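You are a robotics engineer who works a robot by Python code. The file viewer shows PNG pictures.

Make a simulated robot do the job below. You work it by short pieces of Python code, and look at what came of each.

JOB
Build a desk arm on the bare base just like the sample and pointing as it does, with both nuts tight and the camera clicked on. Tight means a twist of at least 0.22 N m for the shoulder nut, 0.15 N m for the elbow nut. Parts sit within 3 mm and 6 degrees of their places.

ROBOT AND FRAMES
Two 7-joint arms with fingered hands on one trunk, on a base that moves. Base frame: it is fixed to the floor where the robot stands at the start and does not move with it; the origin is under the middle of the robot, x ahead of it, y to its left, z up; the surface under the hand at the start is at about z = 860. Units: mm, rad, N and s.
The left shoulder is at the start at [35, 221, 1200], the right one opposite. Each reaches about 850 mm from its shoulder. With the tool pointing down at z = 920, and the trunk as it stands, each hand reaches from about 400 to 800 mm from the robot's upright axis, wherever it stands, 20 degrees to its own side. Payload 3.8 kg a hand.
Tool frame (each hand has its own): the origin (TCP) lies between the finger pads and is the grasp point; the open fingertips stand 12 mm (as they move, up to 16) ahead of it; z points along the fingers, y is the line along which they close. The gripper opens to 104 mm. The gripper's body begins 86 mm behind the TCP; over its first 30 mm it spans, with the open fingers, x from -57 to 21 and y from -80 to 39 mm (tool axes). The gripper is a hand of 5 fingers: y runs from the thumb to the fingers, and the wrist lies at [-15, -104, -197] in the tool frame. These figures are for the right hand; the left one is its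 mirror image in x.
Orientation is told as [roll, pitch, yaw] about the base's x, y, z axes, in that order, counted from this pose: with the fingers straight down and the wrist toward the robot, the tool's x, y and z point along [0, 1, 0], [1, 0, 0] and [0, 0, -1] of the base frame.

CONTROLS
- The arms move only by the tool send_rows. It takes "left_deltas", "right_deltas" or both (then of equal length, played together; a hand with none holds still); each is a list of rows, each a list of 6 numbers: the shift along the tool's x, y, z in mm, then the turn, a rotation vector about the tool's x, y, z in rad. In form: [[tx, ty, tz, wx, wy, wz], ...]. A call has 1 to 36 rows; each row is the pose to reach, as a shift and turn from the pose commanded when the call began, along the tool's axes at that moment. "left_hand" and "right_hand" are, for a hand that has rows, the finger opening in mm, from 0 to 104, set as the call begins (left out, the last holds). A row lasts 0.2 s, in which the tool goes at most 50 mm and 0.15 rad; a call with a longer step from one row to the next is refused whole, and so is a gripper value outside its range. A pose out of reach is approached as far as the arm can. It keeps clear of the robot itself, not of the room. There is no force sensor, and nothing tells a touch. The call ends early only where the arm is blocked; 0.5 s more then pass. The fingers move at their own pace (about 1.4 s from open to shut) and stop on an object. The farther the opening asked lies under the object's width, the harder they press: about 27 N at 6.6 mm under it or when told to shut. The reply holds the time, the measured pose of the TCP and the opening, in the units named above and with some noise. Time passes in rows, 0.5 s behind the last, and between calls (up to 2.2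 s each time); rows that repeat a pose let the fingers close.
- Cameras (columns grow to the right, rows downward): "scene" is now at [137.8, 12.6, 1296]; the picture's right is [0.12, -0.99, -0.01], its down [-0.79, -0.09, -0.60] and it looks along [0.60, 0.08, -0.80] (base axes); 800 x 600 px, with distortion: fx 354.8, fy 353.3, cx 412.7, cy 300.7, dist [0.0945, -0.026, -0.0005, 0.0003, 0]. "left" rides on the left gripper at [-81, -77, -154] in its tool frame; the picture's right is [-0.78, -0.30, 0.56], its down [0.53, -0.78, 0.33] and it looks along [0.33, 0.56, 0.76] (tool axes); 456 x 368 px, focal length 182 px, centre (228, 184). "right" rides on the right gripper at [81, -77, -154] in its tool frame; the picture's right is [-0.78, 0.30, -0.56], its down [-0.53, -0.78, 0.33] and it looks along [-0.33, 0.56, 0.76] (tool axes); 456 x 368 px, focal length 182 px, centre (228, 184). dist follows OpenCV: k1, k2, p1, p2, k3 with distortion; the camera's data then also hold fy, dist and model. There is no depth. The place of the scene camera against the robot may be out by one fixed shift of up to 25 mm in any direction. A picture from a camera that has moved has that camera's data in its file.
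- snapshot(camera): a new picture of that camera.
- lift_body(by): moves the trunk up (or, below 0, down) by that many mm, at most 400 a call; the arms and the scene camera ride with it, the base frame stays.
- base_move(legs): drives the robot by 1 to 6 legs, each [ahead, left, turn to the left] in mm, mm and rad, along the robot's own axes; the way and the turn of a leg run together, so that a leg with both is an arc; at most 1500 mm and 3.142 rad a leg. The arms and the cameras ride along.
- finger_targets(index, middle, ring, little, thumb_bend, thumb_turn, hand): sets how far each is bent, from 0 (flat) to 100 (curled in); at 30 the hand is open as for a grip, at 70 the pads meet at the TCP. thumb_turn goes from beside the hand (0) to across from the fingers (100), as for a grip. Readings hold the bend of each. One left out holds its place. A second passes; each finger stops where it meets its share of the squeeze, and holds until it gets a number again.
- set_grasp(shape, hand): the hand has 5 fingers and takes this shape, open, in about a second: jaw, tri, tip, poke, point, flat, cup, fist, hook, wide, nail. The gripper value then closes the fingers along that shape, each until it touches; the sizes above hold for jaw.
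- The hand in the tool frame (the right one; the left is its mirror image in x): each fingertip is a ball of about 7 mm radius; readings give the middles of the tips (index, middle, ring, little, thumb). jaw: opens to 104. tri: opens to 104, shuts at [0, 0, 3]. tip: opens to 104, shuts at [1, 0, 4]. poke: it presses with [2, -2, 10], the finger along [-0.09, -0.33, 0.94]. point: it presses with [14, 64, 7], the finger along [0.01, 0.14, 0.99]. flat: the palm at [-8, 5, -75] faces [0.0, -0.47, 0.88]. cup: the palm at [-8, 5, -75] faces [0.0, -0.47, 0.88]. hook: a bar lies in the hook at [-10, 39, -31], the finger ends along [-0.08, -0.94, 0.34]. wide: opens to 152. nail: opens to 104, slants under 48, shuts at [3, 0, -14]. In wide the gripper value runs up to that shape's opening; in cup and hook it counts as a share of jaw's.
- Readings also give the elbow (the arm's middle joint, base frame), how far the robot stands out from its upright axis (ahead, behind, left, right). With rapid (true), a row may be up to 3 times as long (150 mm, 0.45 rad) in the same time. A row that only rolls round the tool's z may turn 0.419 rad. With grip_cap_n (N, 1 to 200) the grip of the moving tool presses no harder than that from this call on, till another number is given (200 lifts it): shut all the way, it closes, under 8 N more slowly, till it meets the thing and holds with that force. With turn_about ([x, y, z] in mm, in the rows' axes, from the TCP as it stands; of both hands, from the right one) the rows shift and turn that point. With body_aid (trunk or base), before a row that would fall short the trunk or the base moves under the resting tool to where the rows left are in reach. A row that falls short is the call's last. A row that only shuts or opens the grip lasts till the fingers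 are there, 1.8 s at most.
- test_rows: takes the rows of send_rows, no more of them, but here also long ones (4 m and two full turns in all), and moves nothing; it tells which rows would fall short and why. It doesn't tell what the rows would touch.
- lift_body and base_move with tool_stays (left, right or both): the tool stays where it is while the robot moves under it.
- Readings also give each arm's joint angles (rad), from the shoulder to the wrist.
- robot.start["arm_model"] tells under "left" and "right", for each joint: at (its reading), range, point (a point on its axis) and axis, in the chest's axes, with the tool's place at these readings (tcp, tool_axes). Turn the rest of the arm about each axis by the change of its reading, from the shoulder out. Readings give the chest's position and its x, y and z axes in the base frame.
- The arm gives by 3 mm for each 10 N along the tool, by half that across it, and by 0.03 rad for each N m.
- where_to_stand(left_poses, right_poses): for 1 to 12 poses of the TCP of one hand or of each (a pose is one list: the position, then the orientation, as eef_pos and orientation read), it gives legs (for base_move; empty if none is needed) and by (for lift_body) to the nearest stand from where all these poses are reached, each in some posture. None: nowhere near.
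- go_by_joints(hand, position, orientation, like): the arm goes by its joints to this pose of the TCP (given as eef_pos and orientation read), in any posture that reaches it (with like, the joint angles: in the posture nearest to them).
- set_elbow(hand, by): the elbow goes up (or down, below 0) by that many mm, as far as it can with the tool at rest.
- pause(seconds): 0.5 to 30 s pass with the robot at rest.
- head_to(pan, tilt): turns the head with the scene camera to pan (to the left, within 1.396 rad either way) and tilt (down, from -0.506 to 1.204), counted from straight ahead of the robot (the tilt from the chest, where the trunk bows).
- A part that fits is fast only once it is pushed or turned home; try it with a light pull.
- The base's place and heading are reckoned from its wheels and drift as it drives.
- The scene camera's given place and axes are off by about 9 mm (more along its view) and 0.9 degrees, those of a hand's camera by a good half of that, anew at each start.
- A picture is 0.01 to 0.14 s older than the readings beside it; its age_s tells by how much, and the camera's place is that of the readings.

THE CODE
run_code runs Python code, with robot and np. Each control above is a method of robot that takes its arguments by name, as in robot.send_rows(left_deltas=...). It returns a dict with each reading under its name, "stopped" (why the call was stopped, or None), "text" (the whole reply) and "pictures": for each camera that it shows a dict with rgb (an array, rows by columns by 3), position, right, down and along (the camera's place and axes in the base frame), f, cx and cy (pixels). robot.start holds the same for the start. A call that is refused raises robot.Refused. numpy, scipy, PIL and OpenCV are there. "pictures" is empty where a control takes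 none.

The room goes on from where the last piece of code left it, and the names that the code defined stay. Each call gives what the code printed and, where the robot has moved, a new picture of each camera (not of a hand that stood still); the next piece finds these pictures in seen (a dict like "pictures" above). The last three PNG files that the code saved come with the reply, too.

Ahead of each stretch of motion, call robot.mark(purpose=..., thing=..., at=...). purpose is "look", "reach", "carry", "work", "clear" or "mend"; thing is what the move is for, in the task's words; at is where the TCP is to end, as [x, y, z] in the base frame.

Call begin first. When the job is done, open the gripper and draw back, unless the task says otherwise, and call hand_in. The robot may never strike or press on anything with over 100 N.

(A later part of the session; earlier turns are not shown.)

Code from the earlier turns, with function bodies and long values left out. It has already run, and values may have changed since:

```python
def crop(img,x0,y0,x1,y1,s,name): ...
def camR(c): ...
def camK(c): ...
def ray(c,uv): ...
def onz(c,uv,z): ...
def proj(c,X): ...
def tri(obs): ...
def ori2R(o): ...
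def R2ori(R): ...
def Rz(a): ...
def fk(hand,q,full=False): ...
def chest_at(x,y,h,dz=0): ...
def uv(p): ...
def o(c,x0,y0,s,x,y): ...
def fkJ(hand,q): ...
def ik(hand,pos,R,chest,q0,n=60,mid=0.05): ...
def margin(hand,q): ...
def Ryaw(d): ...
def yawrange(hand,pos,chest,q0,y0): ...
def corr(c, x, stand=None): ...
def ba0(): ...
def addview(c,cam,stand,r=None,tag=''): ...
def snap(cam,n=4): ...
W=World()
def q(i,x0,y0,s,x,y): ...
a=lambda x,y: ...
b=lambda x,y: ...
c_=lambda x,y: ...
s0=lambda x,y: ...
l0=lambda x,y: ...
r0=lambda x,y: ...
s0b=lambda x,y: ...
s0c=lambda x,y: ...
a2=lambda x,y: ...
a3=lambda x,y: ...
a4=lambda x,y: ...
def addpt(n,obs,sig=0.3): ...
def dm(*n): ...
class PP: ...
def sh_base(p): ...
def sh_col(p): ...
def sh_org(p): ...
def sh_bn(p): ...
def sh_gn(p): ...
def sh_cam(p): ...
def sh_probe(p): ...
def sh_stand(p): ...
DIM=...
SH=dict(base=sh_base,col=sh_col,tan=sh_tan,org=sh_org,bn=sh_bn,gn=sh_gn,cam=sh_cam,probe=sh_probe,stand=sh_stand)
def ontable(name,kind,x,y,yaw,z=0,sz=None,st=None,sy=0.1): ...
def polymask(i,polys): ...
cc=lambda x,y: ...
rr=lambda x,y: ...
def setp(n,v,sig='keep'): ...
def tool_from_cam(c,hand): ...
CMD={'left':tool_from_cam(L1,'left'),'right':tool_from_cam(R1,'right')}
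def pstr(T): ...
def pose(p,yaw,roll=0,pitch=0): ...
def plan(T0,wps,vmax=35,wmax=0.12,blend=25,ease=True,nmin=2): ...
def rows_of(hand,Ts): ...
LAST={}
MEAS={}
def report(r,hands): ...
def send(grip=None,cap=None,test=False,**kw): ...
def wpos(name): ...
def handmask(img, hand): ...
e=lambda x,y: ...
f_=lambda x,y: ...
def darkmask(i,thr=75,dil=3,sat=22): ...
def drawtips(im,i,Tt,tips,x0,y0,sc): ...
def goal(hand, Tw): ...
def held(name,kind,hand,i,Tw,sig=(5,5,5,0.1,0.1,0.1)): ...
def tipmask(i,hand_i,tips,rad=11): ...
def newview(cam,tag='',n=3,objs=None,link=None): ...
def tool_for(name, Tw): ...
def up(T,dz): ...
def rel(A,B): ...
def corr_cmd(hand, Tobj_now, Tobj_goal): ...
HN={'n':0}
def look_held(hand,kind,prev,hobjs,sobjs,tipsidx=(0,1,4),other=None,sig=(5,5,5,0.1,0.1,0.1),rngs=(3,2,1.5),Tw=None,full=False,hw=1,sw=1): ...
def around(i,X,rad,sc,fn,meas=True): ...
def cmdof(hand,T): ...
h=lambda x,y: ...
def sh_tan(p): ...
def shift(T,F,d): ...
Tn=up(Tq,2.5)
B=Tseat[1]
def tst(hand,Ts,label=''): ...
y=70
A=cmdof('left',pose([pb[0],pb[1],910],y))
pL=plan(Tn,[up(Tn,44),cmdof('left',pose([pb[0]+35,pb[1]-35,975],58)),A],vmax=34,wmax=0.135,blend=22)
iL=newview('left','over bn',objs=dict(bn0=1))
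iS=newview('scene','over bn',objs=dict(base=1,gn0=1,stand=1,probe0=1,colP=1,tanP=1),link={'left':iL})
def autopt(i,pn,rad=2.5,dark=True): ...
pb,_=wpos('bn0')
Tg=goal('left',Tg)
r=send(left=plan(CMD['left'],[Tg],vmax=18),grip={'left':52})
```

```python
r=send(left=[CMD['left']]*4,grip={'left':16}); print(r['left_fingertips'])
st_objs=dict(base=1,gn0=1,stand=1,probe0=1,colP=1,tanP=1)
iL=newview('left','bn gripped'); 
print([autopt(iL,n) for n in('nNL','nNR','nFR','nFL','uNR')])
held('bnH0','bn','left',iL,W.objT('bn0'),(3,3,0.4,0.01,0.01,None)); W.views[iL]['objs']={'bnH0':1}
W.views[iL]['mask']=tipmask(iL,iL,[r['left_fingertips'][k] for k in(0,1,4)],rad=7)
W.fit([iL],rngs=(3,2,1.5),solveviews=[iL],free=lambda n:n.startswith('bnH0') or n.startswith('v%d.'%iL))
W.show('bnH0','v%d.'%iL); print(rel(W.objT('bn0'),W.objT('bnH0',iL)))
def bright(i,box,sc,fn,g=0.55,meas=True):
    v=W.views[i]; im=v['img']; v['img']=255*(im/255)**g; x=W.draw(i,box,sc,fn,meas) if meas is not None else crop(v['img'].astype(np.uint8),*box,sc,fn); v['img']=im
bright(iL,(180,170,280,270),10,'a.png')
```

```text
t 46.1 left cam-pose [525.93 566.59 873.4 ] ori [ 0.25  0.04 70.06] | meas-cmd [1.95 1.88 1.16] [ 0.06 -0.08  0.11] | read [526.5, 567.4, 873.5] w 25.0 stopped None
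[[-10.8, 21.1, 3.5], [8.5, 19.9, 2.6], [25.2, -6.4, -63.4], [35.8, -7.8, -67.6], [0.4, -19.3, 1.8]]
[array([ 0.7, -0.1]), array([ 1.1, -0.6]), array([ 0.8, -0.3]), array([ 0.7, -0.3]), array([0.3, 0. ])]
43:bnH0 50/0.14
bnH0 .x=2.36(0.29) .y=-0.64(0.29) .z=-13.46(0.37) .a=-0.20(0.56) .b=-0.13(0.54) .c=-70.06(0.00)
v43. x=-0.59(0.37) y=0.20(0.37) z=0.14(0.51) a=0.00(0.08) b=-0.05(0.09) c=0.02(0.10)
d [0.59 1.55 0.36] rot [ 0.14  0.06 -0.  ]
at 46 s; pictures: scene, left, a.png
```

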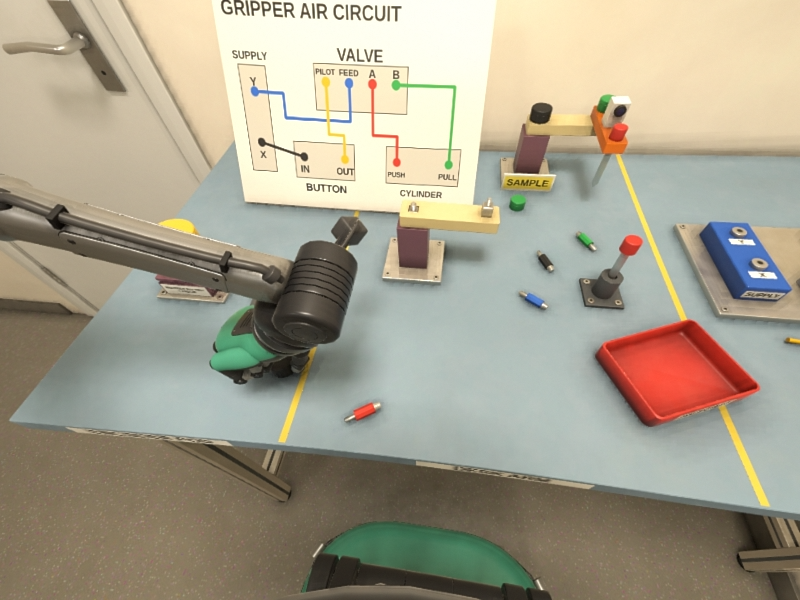

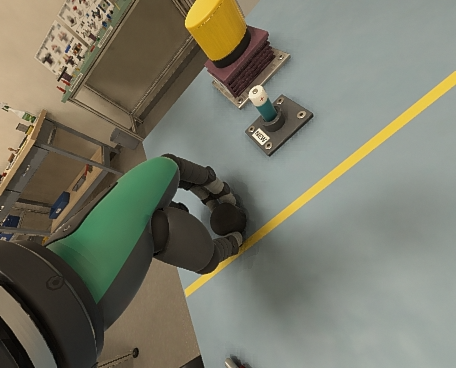

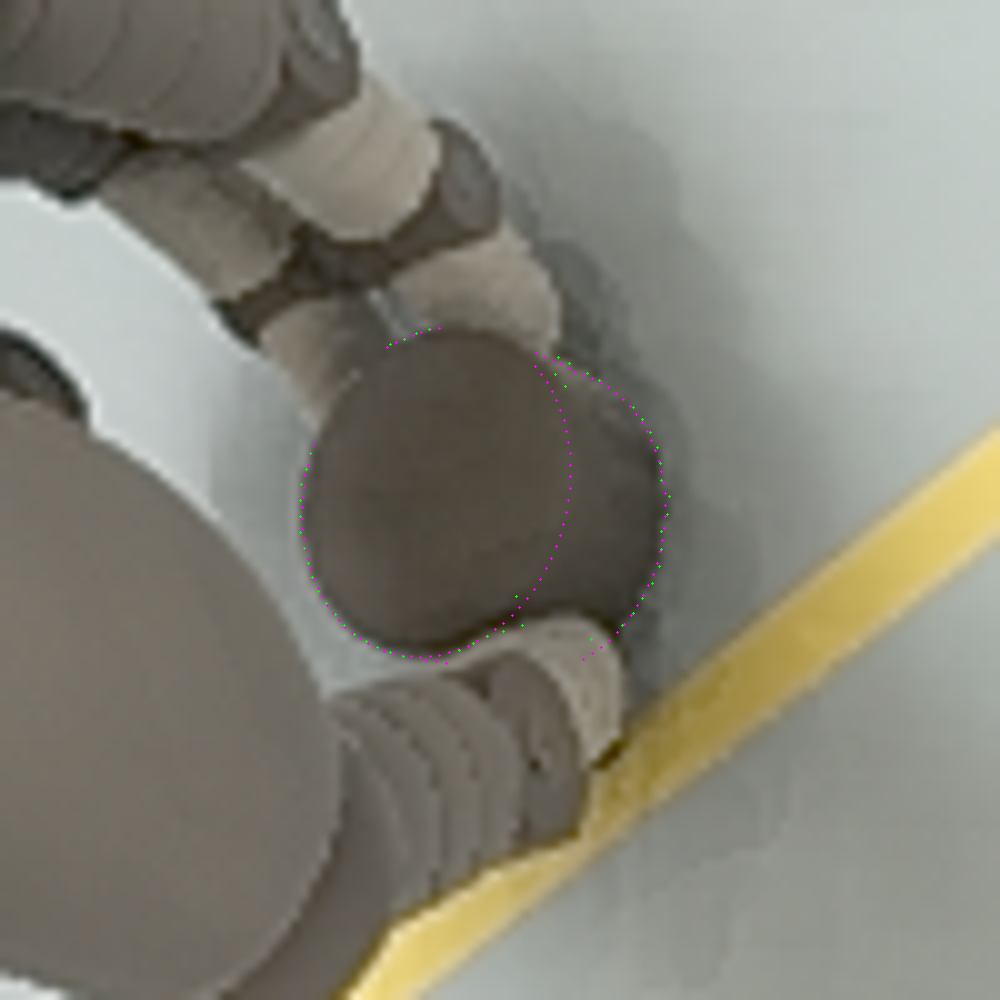

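```python
MEAS['left']=W.toolT(iL)
def nut_target(base_T,z,name,yaw):
    # tool pose, upright at this yaw, that puts the held nut's underside centre at height z over base_T
    R=Ryaw(yaw); p=base_T[0]@[0,0,z]+base_T[1]; return (R,p-R@W.RDT@W.relT(name)[1])
Tc_=W.objT('colP'); zs=W.p['d_cH']+W.p['d_sH']
Tg=goal('left',nut_target(Tc_,zs+5,'bnH0',72)); print(pstr(Tg))
C0=CMD['left']
path=plan(C0,[up(C0,40),pose([590,505,985],70),pose([680,405,1008],72),up(Tg,6),Tg],vmax=32,blend=22)
robot.mark(purpose='carry',thing='shoulder nut (black)',at=up(Tg,-6)[1].round(1).tolist())
tst('left',path)
r=send(left=path); print(r['left_fingertips'],r['left_joint angles'])
```

```text
[698.03 381.11 994.8 ] ori [ 0.    0.11 71.89]
 every row is in reach
t 48.9 left cam-pose [699.38 381.12 995.19] ori [ 0.04  0.05 71.89] | meas-cmd [1.34 0.01 0.39] [ 0.07  0.02 -0.  ] | read [700.2, 382.1, 994.9] w 24.8 stopped None
[[-10.2, 20.0, 4.0], [8.5, 19.9, 2.6], [24.6, -5.1, -65.5], [37.1, -5.6, -70.1], [0.4, -19.3, 1.8]] [1.963, 0.089, -2.021, 1.269, 1.62, -1.805, 2.503]
at 49 s; pictures: scene, left
```

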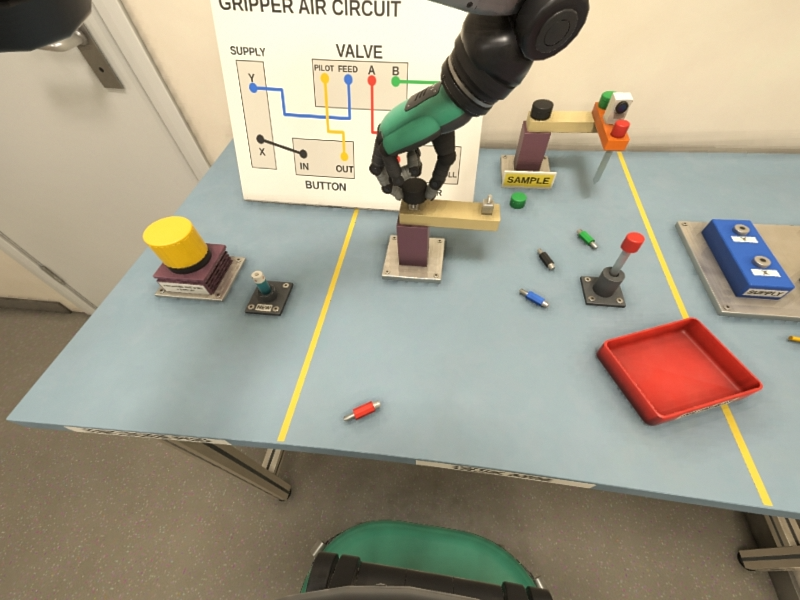

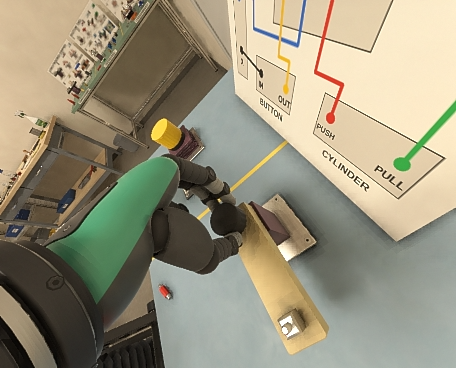

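```python
def look_held(hand,kind,prev,hobjs,sobjs,tipsidx=(0,1,4),other=None,sig=(5,5,5,0.1,0.1,0.1),rngs=(3,2,1.5),Tw=None,full=False,hw=1,sw=1,rad=11,alsofree=(),verbose=True,hull=True):
    r=LAST['r']
    iH=newview(hand,kind,objs=hobjs); iS=newview('scene',kind,objs=sobjs,link={hand:iH}); vs=[iH,iS]
    HN['n']+=1; name='%sH_%d'%(kind,HN['n'])
    held(name,kind,hand,iH,Tw if Tw is not None else W.objT(prev,iH),sig)
    tips=[r[hand+'_fingertips'][k] for k in tipsidx]
    if not hull:
        body=[(226,160),(171,142),(126,155),(56,205),(0,212),(0,368),(91,368),(101,305),(153,245),(190,275),(215,265),(214,240),(194,212),(180,200),(190,185)]
        polymask(iH,[body if hand=='left' else [(456-x,y) for x,y in body]])
    W.views[iH]['mask']|=tipmask(iH,iH,tips,rad); W.views[iS]['mask']=tipmask(iS,iH,tips,rad)
    if other is not None:
        oh='left' if hand=='right' else 'right'
        iO=newview(oh,kind,objs=other,link={hand:iH}); W.views[iO]['mask']|=tipmask(iO,iH,tips,rad); vs.append(iO)
    for i in vs: W.views[i]['objs'][name]=1
    W.views[iH]['objs'][name]=hw; W.views[iS]['objs'][name]=sw
    gs=[W.views[i]['g']+'.' for i in vs]+[name+'.']+list(alsofree)
    W.fit(vs,rngs=rngs,solveviews=vs,free=lambda n:any(n.startswith(g) for g in gs),verbose=verbose)
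    if full: W.fit(vs,rngs=(1.5,),verbose=False)
    W.show(name+'.',*[g for g in gs if g!=name+'.'])
    MEAS[hand]=W.toolT(iH)
    return name,vs
hob=dict(base=1,colP=1,tanP=1)
nm,vs=look_held('left','bn','bnH0',hob,st_objs,sig=(1.5,1.5,1,0.02,0.02,None),rad=7,hull=False,full=True)
W.show('tanP','colP','mleft')
print(rel(W.objT('colP'),W.objT(nm,vs[0])),zs)
bright(vs[0],(180,170,350,360),6,'a.png');bright(vs[1],(380,160,460,250),12,'b.png')
```

```text
44:base 13/0.09 44:colP 72/0.22 44:tanP 339/0.16 44:bnH_12 52/0.11 45:base 114/0.15 45:gn0 40/0.09 45:stand 122/0.13 45:probe0 81/0.08 45:colP 84/0.15 45:tanP 228/0.30 45:bnH_12 43/0.39
bnH_12. x=2.51(0.32) y=-0.25(0.32) z=-13.93(0.65) a=1.12(0.92) b=-0.07(0.81) c=-70.06(0.00)
v44. x=-0.51(0.40) y=-0.68(0.39) z=-0.83(0.33) a=-0.01(0.08) b=-0.11(0.08) c=-0.00(0.10)
v45. x=0.04(0.31) y=0.08(0.30) z=0.09(0.23) a=-0.00(0.03) b=0.00(0.03) c=-0.01(0.03)
tanP .x=0.05(0.14) .y=0.19(0.14) .z=80.62(0.21) .a=1.65(0.14) .b=-0.26(0.22) .c=-90.43(0.18)
colP .x=-0.06(0.16) .y=0.15(0.10) .z=10.37(0.18) .a=0.07(0.08) .b=0.07(0.09) .c=0.53(0.16)
mleft .x=0.58(0.40) .y=-4.70(0.34) .z=0.25(0.56) .a=-0.13(0.05) .b=0.36(0.04) .c=0.60(0.06)
d [ -0.13  -1.74 112.56] rot [ 0.3   1.13 11.67] 107.45681270349101
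at 49 s; pictures: a.png, b.png
```

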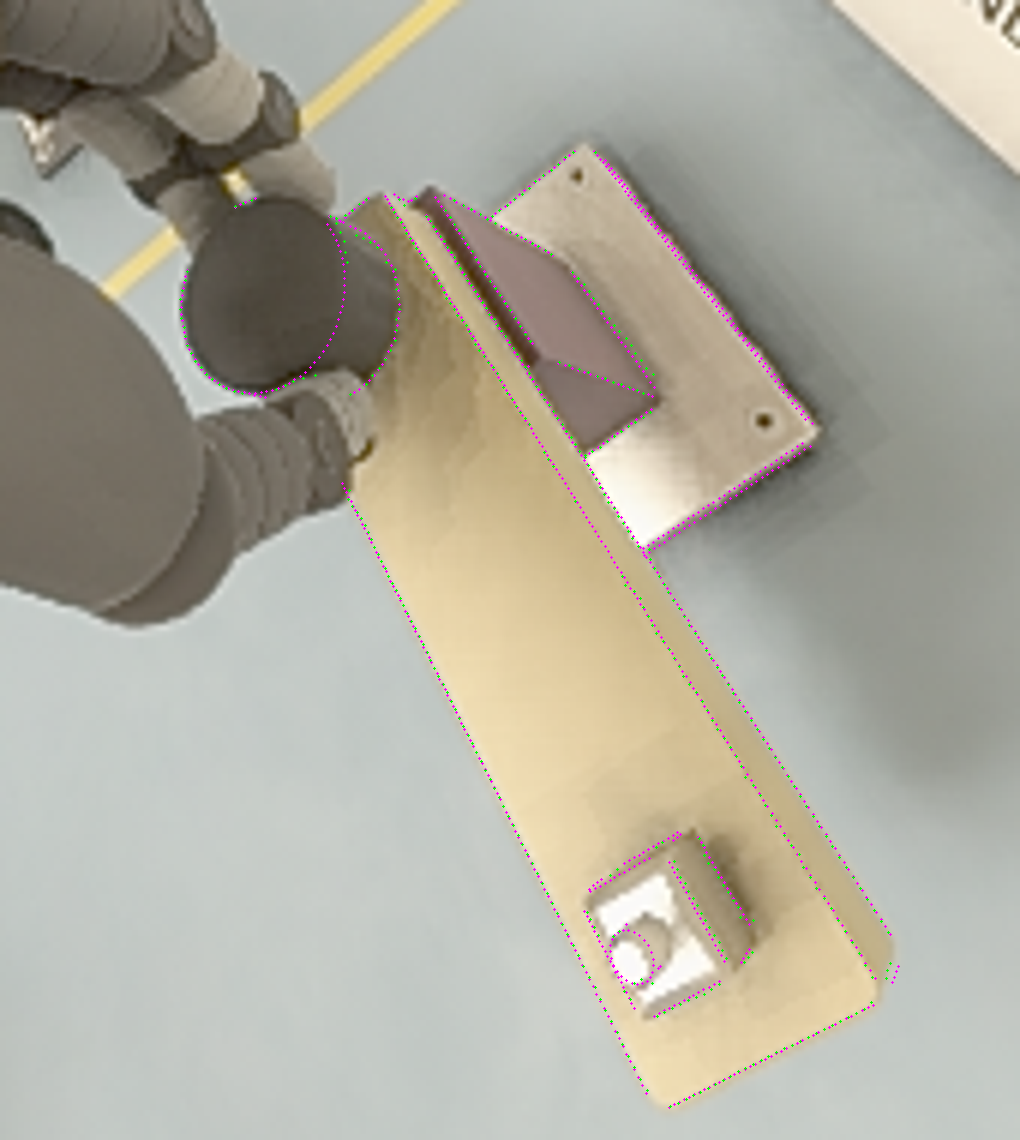

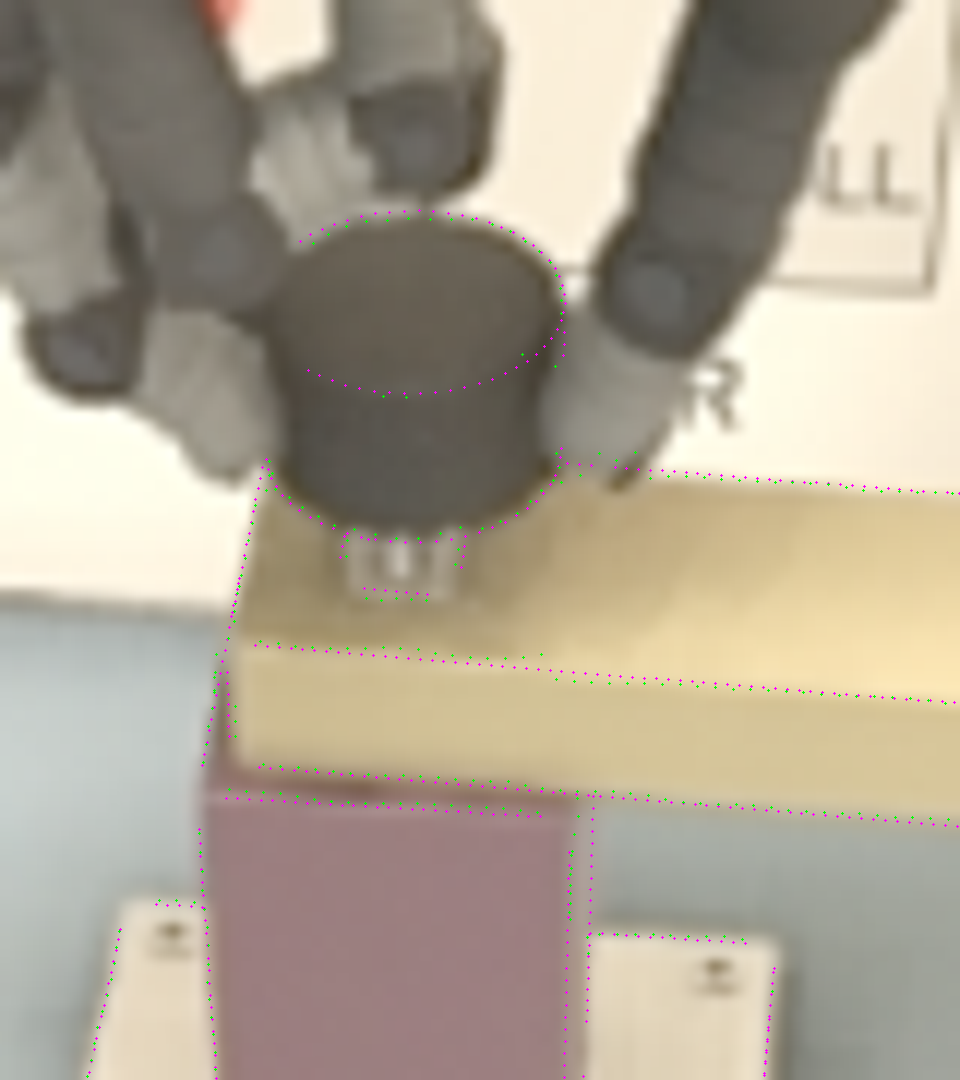

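```python
Tc_=W.objT('colP'); Tn_=W.objT(nm,vs[0]); ax=lambda z:Tc_[0]@[0,0,z]+Tc_[1]
Ta=(CMD['left'][0],CMD['left'][1]+ax(110)-Tn_[1])
r=send(left=[Ta,up(Ta,-1.5),up(Ta,-3.5),up(Ta,-5),up(Ta,-6.5)])
nm,vs=look_held('left','bn',nm,hob,st_objs,sig=(1.5,1.5,1,0.02,0.02,None),rad=7,hull=False)
print(rel(W.objT('colP'),W.objT(nm,vs[0])),r['left_fingertips'])
bright(vs[1],(380,160,460,250),12,'b.png',meas=None)
```

```text
t 50.2 left cam-pose [700.47 383.64 986.78] ori [-0.01  0.16 71.85] | meas-cmd [2.01 0.84 1.03] [-0.05  0.01 -0.04] | read [703.8, 384.4, 985.1] w 25.0 stopped None
46:base 14/0.13 46:colP 75/0.14 46:tanP 360/0.16 46:bnH_13 50/0.15 47:base 113/0.18 47:gn0 40/0.09 47:stand 122/0.14 47:probe0 81/0.06 47:colP 85/0.15 47:tanP 214/0.31 47:bnH_13 45/0.25
bnH_13. x=2.21(0.27) y=0.06(0.24) z=-13.98(0.26) a=1.57(0.88) b=-0.31(0.85) c=-70.06(0.00)
v46. x=0.36(0.28) y=-0.59(0.31) z=-0.10(0.18) a=-0.09(0.07) b=-0.10(0.07) c=-0.18(0.06)
v47. x=-0.01(0.30) y=0.08(0.29) z=0.07(0.21) a=-0.00(0.03) b=0.01(0.03) c=-0.03(0.02)
d [  0.53   0.39 102.9 ] rot [ 0.49  1.41 11.8 ] [[-8.2, 19.8, 4.1], [9.1, 19.5, 2.4], [25.2, -3.7, -66.3], [36.5, -4.8, -71.0], [-1.3, -20.2, 2.2]]
at 50 s; pictures: scene, left, b.png
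```

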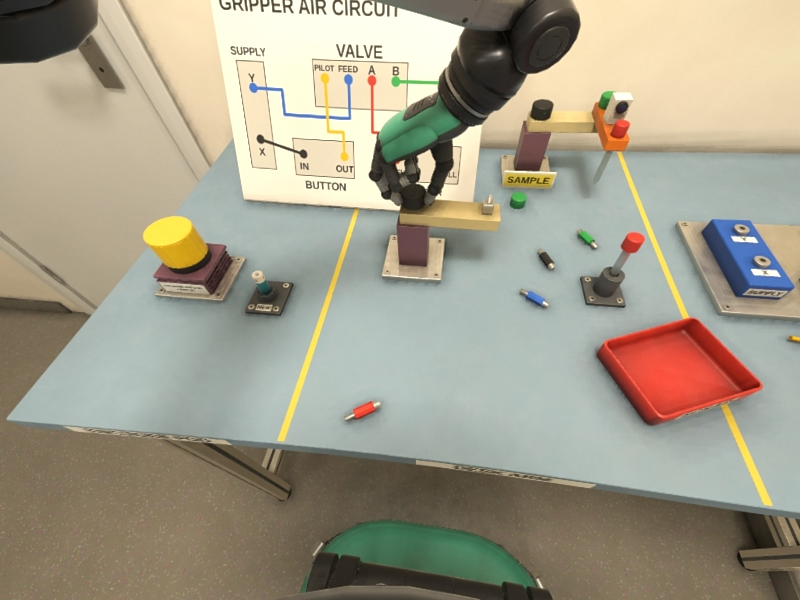

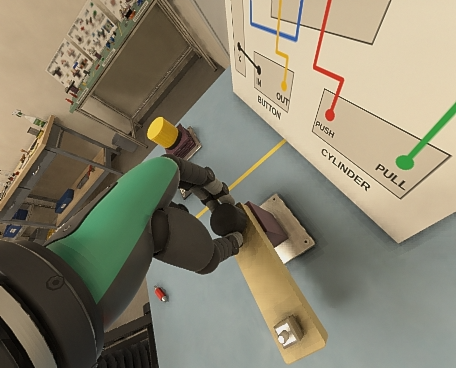

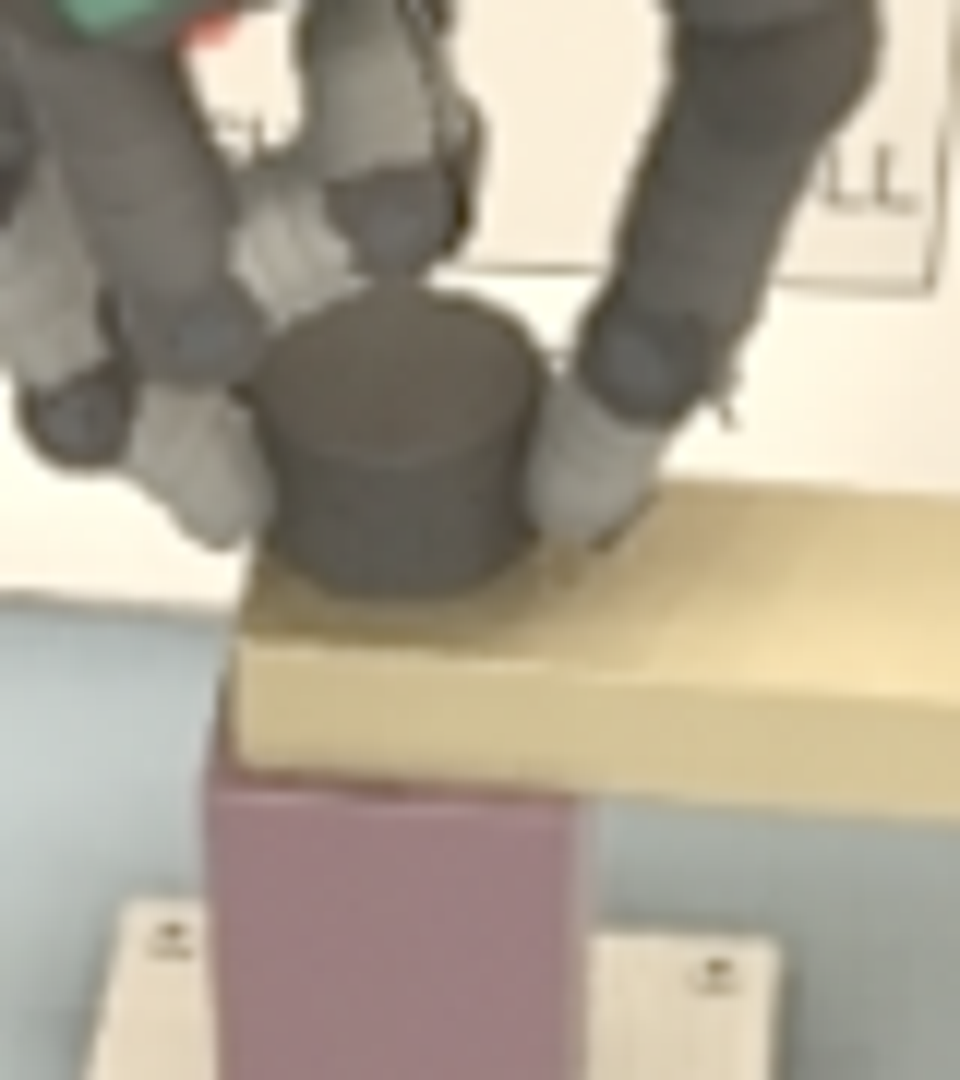

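```python
def turn_path(T0,center,deg,dz=0,step=17):
    n=max(2,int(np.ceil(abs(deg)/step))+1); w=np.ones(n); w[0]=0.55; w[-1]=0.45; s=np.cumsum(w)/w.sum(); out=[]
    for a in s:
        Q=Rz(np.radians(deg*a)); out.append((Q@T0[0],center+Q@(T0[1]-center)+[0,0,dz*a]))
    return out
def cmd_center(hand,pw):
    # the point in commanded coordinates that stands for the world point pw
    return CMD[hand][1]+(pw-MEAS[hand][1])
Tn_=W.objT(nm,vs[0])
T0=up(CMD['left'],-1.8); c=cmd_center('left',Tn_[1])
T0=(T0[0],T0[1]+Tc_[0]@[-0.4,-0.3,0]); c=c+Tc_[0]@[-0.4,-0.3,0]
path=[T0]+turn_path(T0,c,-90,-0.6)
robot.mark(purpose='work',thing='shoulder nut (black)',at=path[-1][1].round(1).tolist())
r=send(left=path); print(r['left_fingertips'],r['left_joint angles'])
nm,vs=look_held('left','bn',nm,hob,st_objs,sig=(1.5,1.5,1.5,0.02,0.02,None),rad=7,hull=False)
print(rel(W.objT('colP'),W.objT(nm,vs[0])))
bright(vs[0],(180,160,340,290),7,'a.png');bright(vs[1],(380,160,460,250),12,'b.png',meas=None)
```

```text
t 52.3 left cam-pose [699.3  386.34 984.66] ori [  0.28  -0.34 -18.08] | meas-cmd [2.77 1.06 1.32] [ 0.12 -0.52  0.03] | read [700.7, 384.9, 983.1] w 24.6 stopped None
[[-8.6, 19.8, 3.0], [9.5, 20.1, 3.9], [25.2, -3.7, -66.3], [36.5, -4.8, -71.0], [1.6, -18.8, 1.7]] [2.105, 0.579, -2.131, 1.894, 1.148, -0.941, 1.384]
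48:base 18/0.22 48:colP 79/0.37 48:tanP 298/0.10 48:bnH_14 65/0.18 49:base 112/0.23 49:gn0 39/0.10 49:stand 123/0.13 49:probe0 79/0.08 49:colP 84/0.22 49:tanP 218/0.29 49:bnH_14 26/0.30
bnH_14. x=2.11(0.36) y=0.16(0.30) z=-13.52(0.52) a=0.48(0.84) b=0.02(0.80) c=-70.06(0.00)
v48. x=-0.12(0.31) y=-0.35(0.28) z=-0.24(0.24) a=-0.08(0.07) b=0.15(0.08) c=-0.18(0.06)
v49. x=-0.13(0.30) y=-0.22(0.29) z=-0.22(0.21) a=-0.01(0.03) b=0.01(0.03) c=0.03(0.02)
d [  0.21   0.   101.1 ] rot [  0.65  -0.03 -78.22]
at 52 s; pictures: scene, left, a.png, b.png
```

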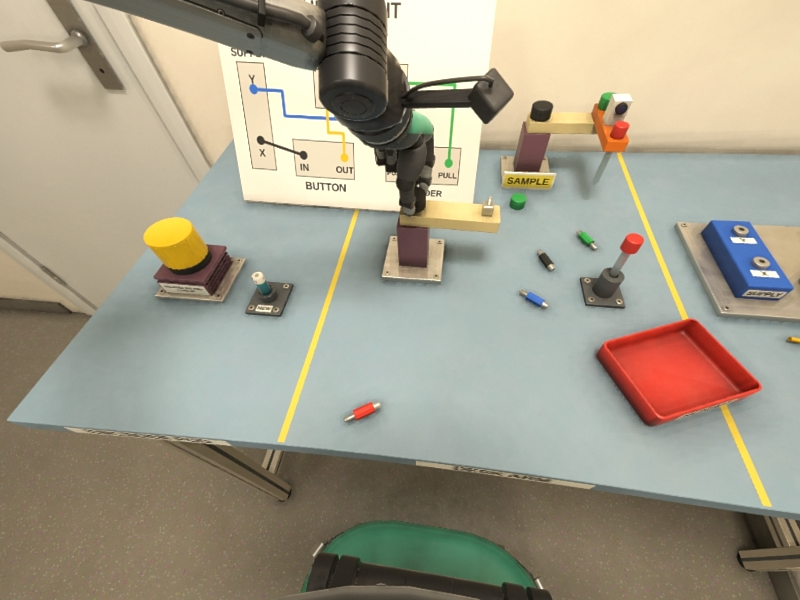

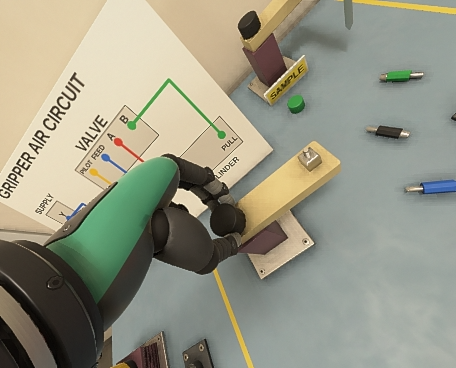

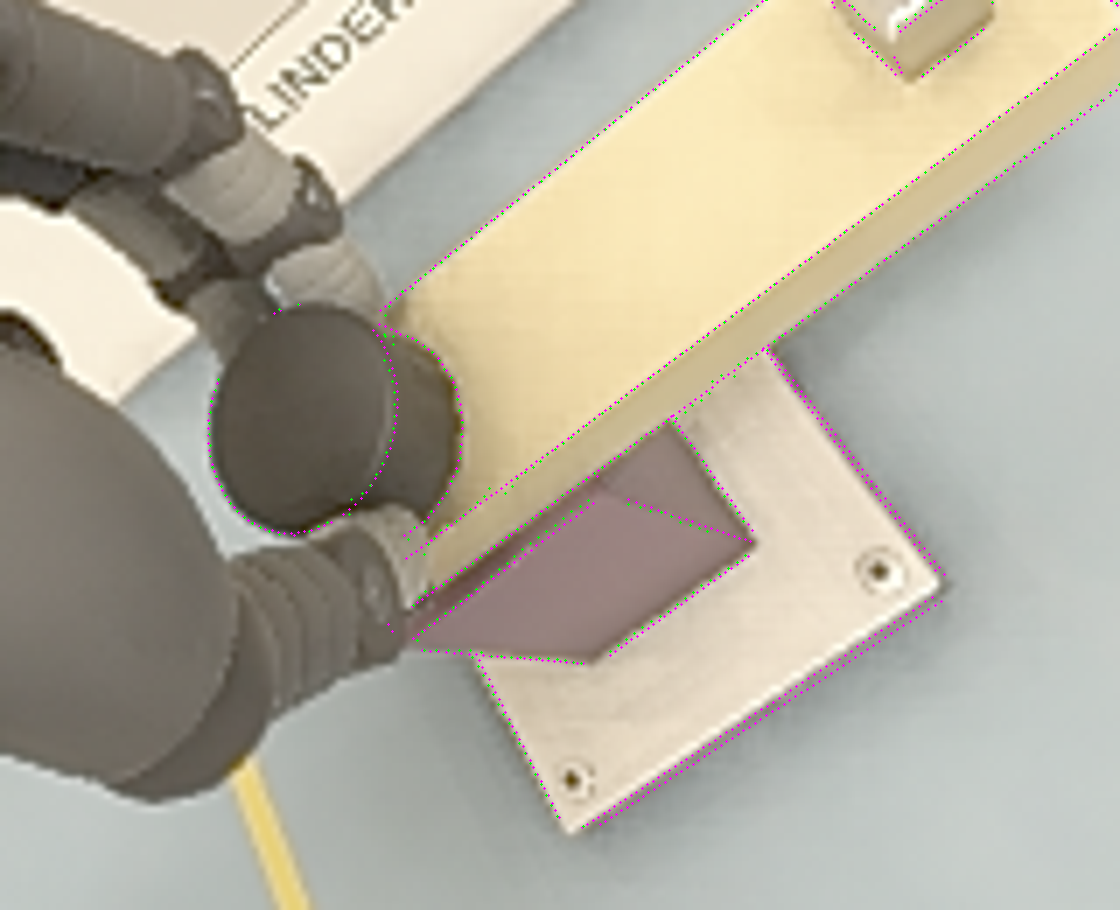

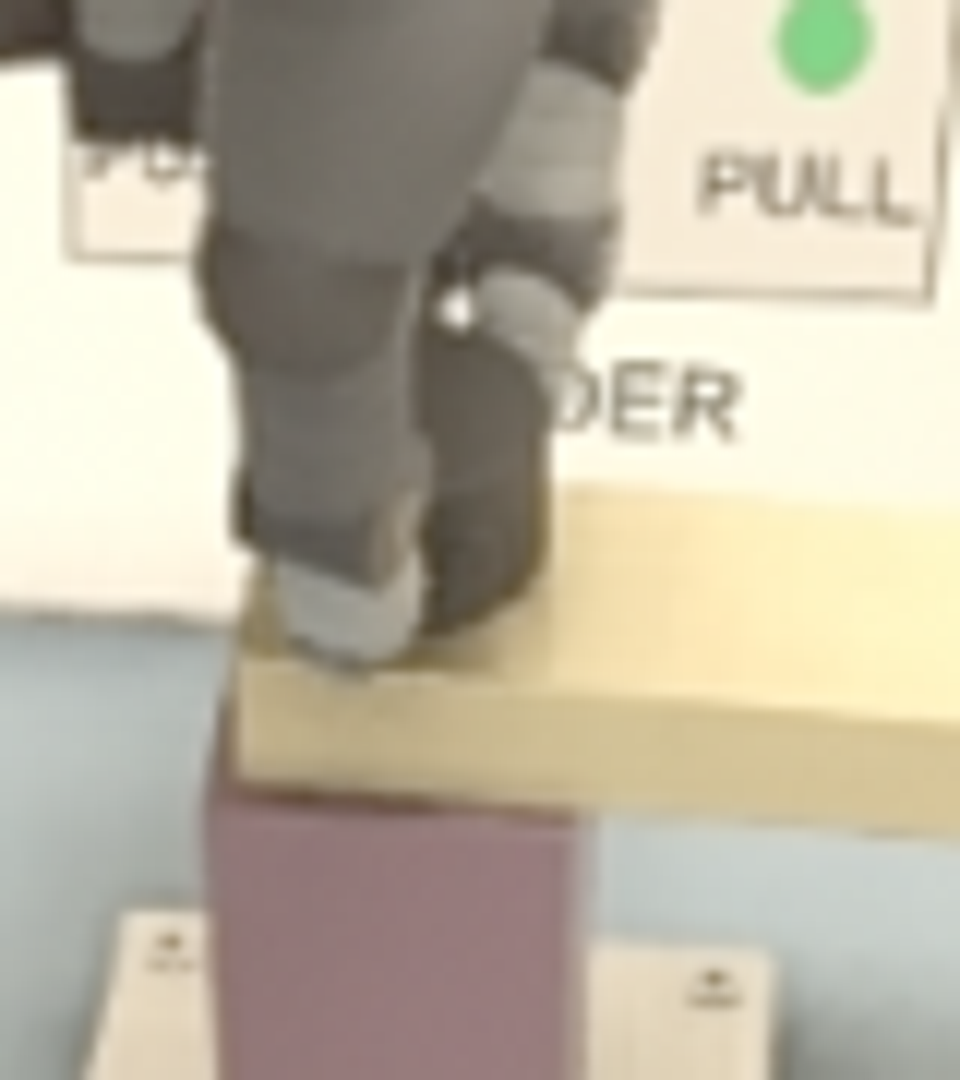

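```python
Tn_=W.objT(nm,vs[0]); c=cmd_center('left',Tn_[1])
T0=up(CMD['left'],-0.5)
path=turn_path(T0,c,-100,-1.0)
tst('left',path)
r=send(left=path); print(r['left_fingertips'],r['left_joint angles'])
nm,vs=look_held('left','bn',nm,hob,st_objs,sig=(1.5,1.5,1.5,0.02,0.02,None),rad=7,hull=False)
print(rel(W.objT('colP'),W.objT(nm,vs[0])))
bright(vs[0],(180,160,340,290),7,'a.png');bright(vs[1],(380,160,460,250),12,'b.png',meas=None)
```

```text
every row is in reach
t 54.0 left cam-pose [700.5  388.08 984.42] ori [   0.11   -0.12 -118.2 ] | meas-cmd [0.99 1.29 2.57] [-0.25  0.01 -0.09] | read [703.2, 387.0, 984.0] w 24.8 stopped None
[[-8.6, 19.8, 3.0], [9.3, 19.1, 3.1], [25.2, -3.7, -66.3], [36.5, -4.8, -71.0], [1.6, -18.8, 1.7]] [1.682, 0.534, -1.662, 1.215, 2.241, -1.292, -1.306]
50:base 33/0.30 50:colP 116/0.16 50:tanP 99/0.37 50:bnH_15 64/0.12 51:base 114/0.13 51:gn0 40/0.11 51:stand 125/0.13 51:probe0 81/0.08 51:colP 93/0.22 51:tanP 211/0.38 51:bnH_15 46/0.17
bnH_15. x=1.84(0.27) y=0.79(0.28) z=-13.49(0.44) a=-0.28(0.52) b=0.91(0.63) c=-70.06(0.00)
v50. x=-0.50(0.30) y=-0.04(0.33) z=0.07(0.41) a=0.04(0.07) b=-0.02(0.07) c=-0.16(0.08)
v51. x=0.03(0.30) y=-0.16(0.29) z=-0.11(0.21) a=-0.00(0.03) b=-0.01(0.03) c=0.01(0.02)
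d [ -0.42   0.1  101.15] rot [   0.1     1.04 -178.36]
at 54 s; pictures: scene, left, a.png, b.png
```

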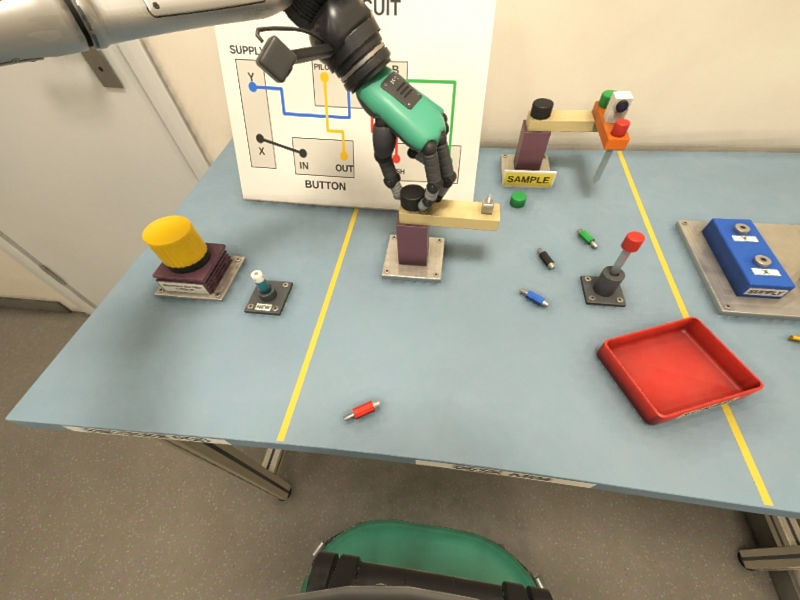

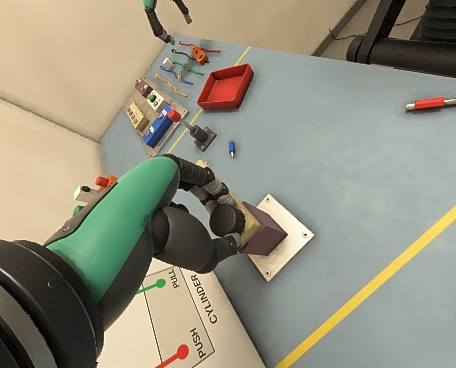

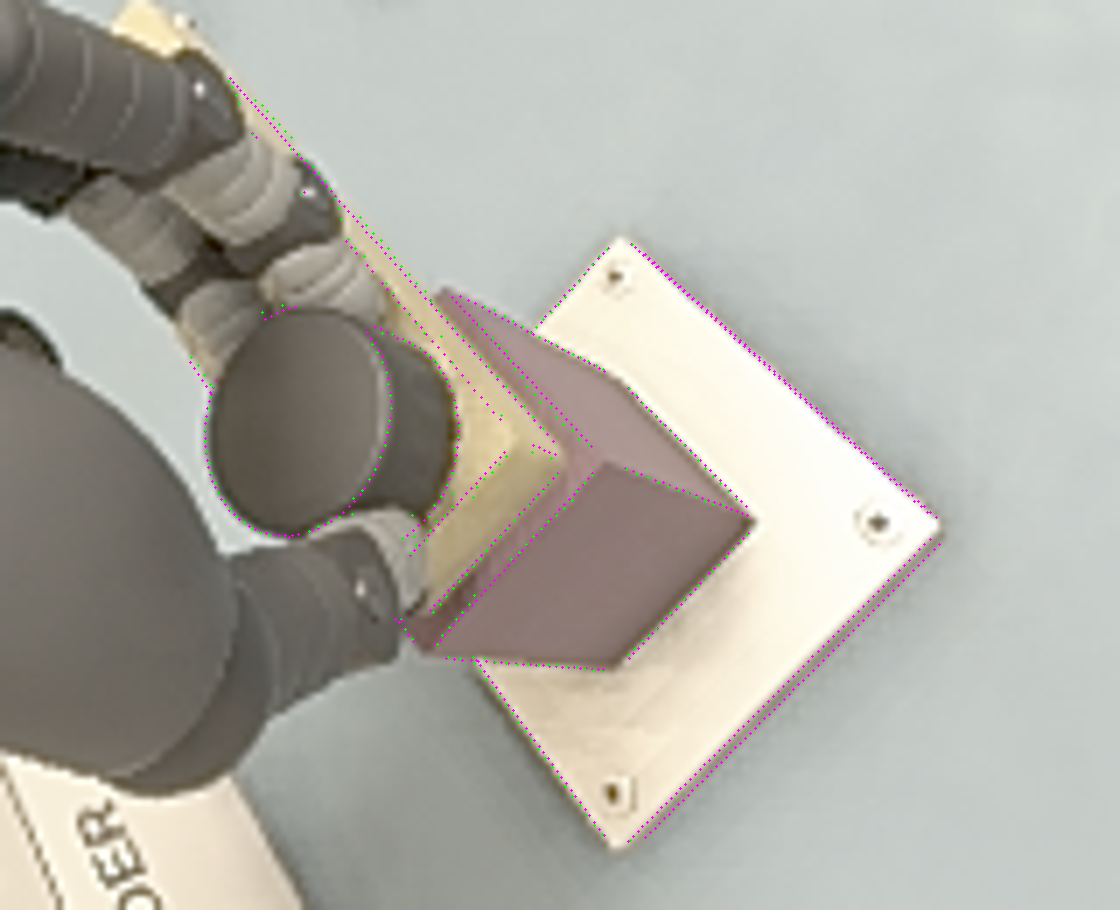

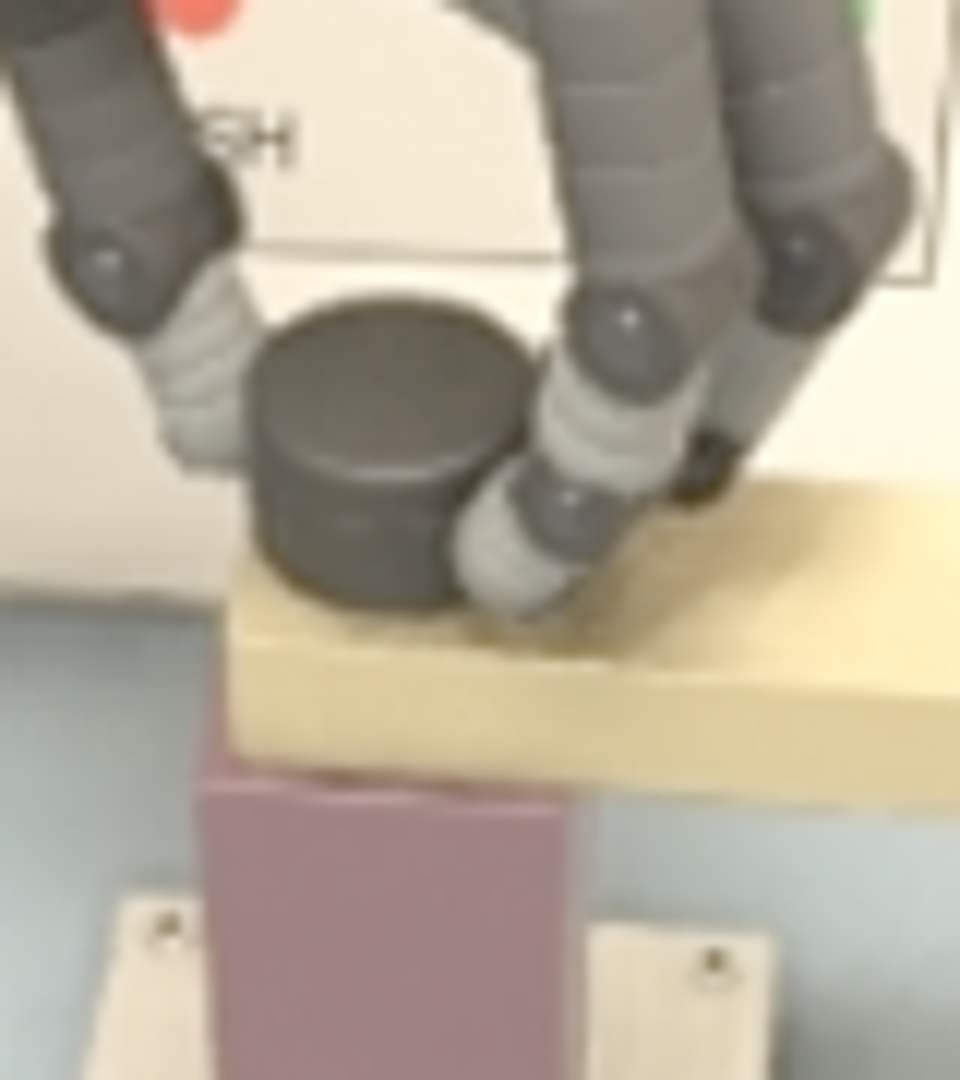

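```python
Tn_=W.objT(nm,vs[0]); c=cmd_center('left',Tn_[1])
T0=up(CMD['left'],1.8)
r=send(left=[T0,T0],grip={'left':48})
path=turn_path(T0,c,195,0,step=21)
r=send(left=path); print(r['left_fingertips'],r['left_joint angles'])
NUT=[]
def look_nut(hand,kind,parent,z0,hobjs,sobjs,flo=()):
    r=LAST['r']; iH=newview(hand,kind,objs=hobjs); iS=newview('scene',kind,objs=sobjs,link={hand:iH}); vs=[iH,iS]
    HN['n']+=1; name='%sP_%d'%(kind,HN['n'])
    xo=W.p['d_aL'] if kind=='gn' else 0
    W.addobj(name,SH[kind],DIM[kind],[xo,0,z0,0,0,0],[0.3,0.3,3,0.01,0.01,None],parent)
    body=[(226,160),(171,142),(126,155),(56,205),(0,212),(0,368),(91,368),(101,305),(153,245),(190,275),(215,265),(214,240),(194,212),(180,200),(190,185)]
    polymask(iH,[body if hand=='left' else [(456-x,y) for x,y in body]])
    tips=[r[hand+'_fingertips'][k] for k in (0,1,4)]
    W.views[iH]['mask']|=tipmask(iH,iH,tips,7); W.views[iS]['mask']=tipmask(iS,iH,tips,7)
    for i in vs: W.views[i]['objs'][name]=1
    gs=[W.views[i]['g']+'.' for i in vs]+[name+'.']+list(flo)
    W.fit(vs,rngs=(2.5,2,1.5),solveviews=vs,free=lambda n:any(n.startswith(g) for g in gs),verbose=False)
    W.show(name+'.',*flo); MEAS[hand]=W.toolT(iH); NUT.append((name,vs))
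    print('nut in hand',rel(mul(MEAS[hand],(W.RDT,np.zeros(3))),W.objT(name)))
    return name,vs
def newtan():
    HN['n']+=1; n='tanP%d'%HN['n']; W.addobj(n,SH['tan'],DIM['tan'],W.v6(TAN['n']),[0.3,0.3,1,0.04,0.01,0.03],'colP'); TAN['n']=n; return n
TAN={'n':'tanP'}
def nutlook():
    t=newtan(); return look_nut('left','bn','colP',W.p[NUT[-1][0]+'.z'] if NUT else 101,{'base':1,'colP':1,t:1},{'base':1,'gn0':1,'stand':1,'probe0':1,'colP':1,t:1},flo=[t+'.'])
nn,vs=nutlook()
bright(vs[0],(180,160,340,290),7,'a.png');bright(vs[1],(380,160,460,250),12,'b.png',meas=None)
```

```text
t 54.8 left cam-pose [700.84 388.85 984.2 ] ori [  -0.05    0.17 -118.06] | meas-cmd [1.33 2.07 0.55] [0.08 0.01 0.04] | read [701.4, 387.6, 983.7] w 32.3 stopped None
t 57.8 left cam-pose [703.22 383.57 984.78] ori [-0.3   0.37 76.87] | meas-cmd [3.55 0.84 1.13] [-0.33 -0.23 -0.02] | read [702.9, 384.9, 984.6] w 48.7 stopped None
[[-7.6, 30.5, 3.8], [8.8, 30.4, 3.8], [25.1, -7.1, -55.9], [37.5, -8.6, -61.8], [0.0, -31.6, 2.9]] [1.894, 0.082, -1.984, 1.204, 1.592, -1.841, 2.559]
bnP_17. x=0.10(0.18) y=0.10(0.16) z=100.71(0.25) a=-0.07(0.52) b=0.18(0.51) c=0.00(0.00)
tanP16. x=0.14(0.13) y=0.29(0.14) z=80.95(0.19) a=1.80(0.13) b=-0.33(0.21) c=-91.02(0.10)
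nut in hand d [  2.32   1.79 -15.68] rot [  0.59   0.05 -86.8 ]
at 58 s; pictures: scene, left, a.png, b.png
```

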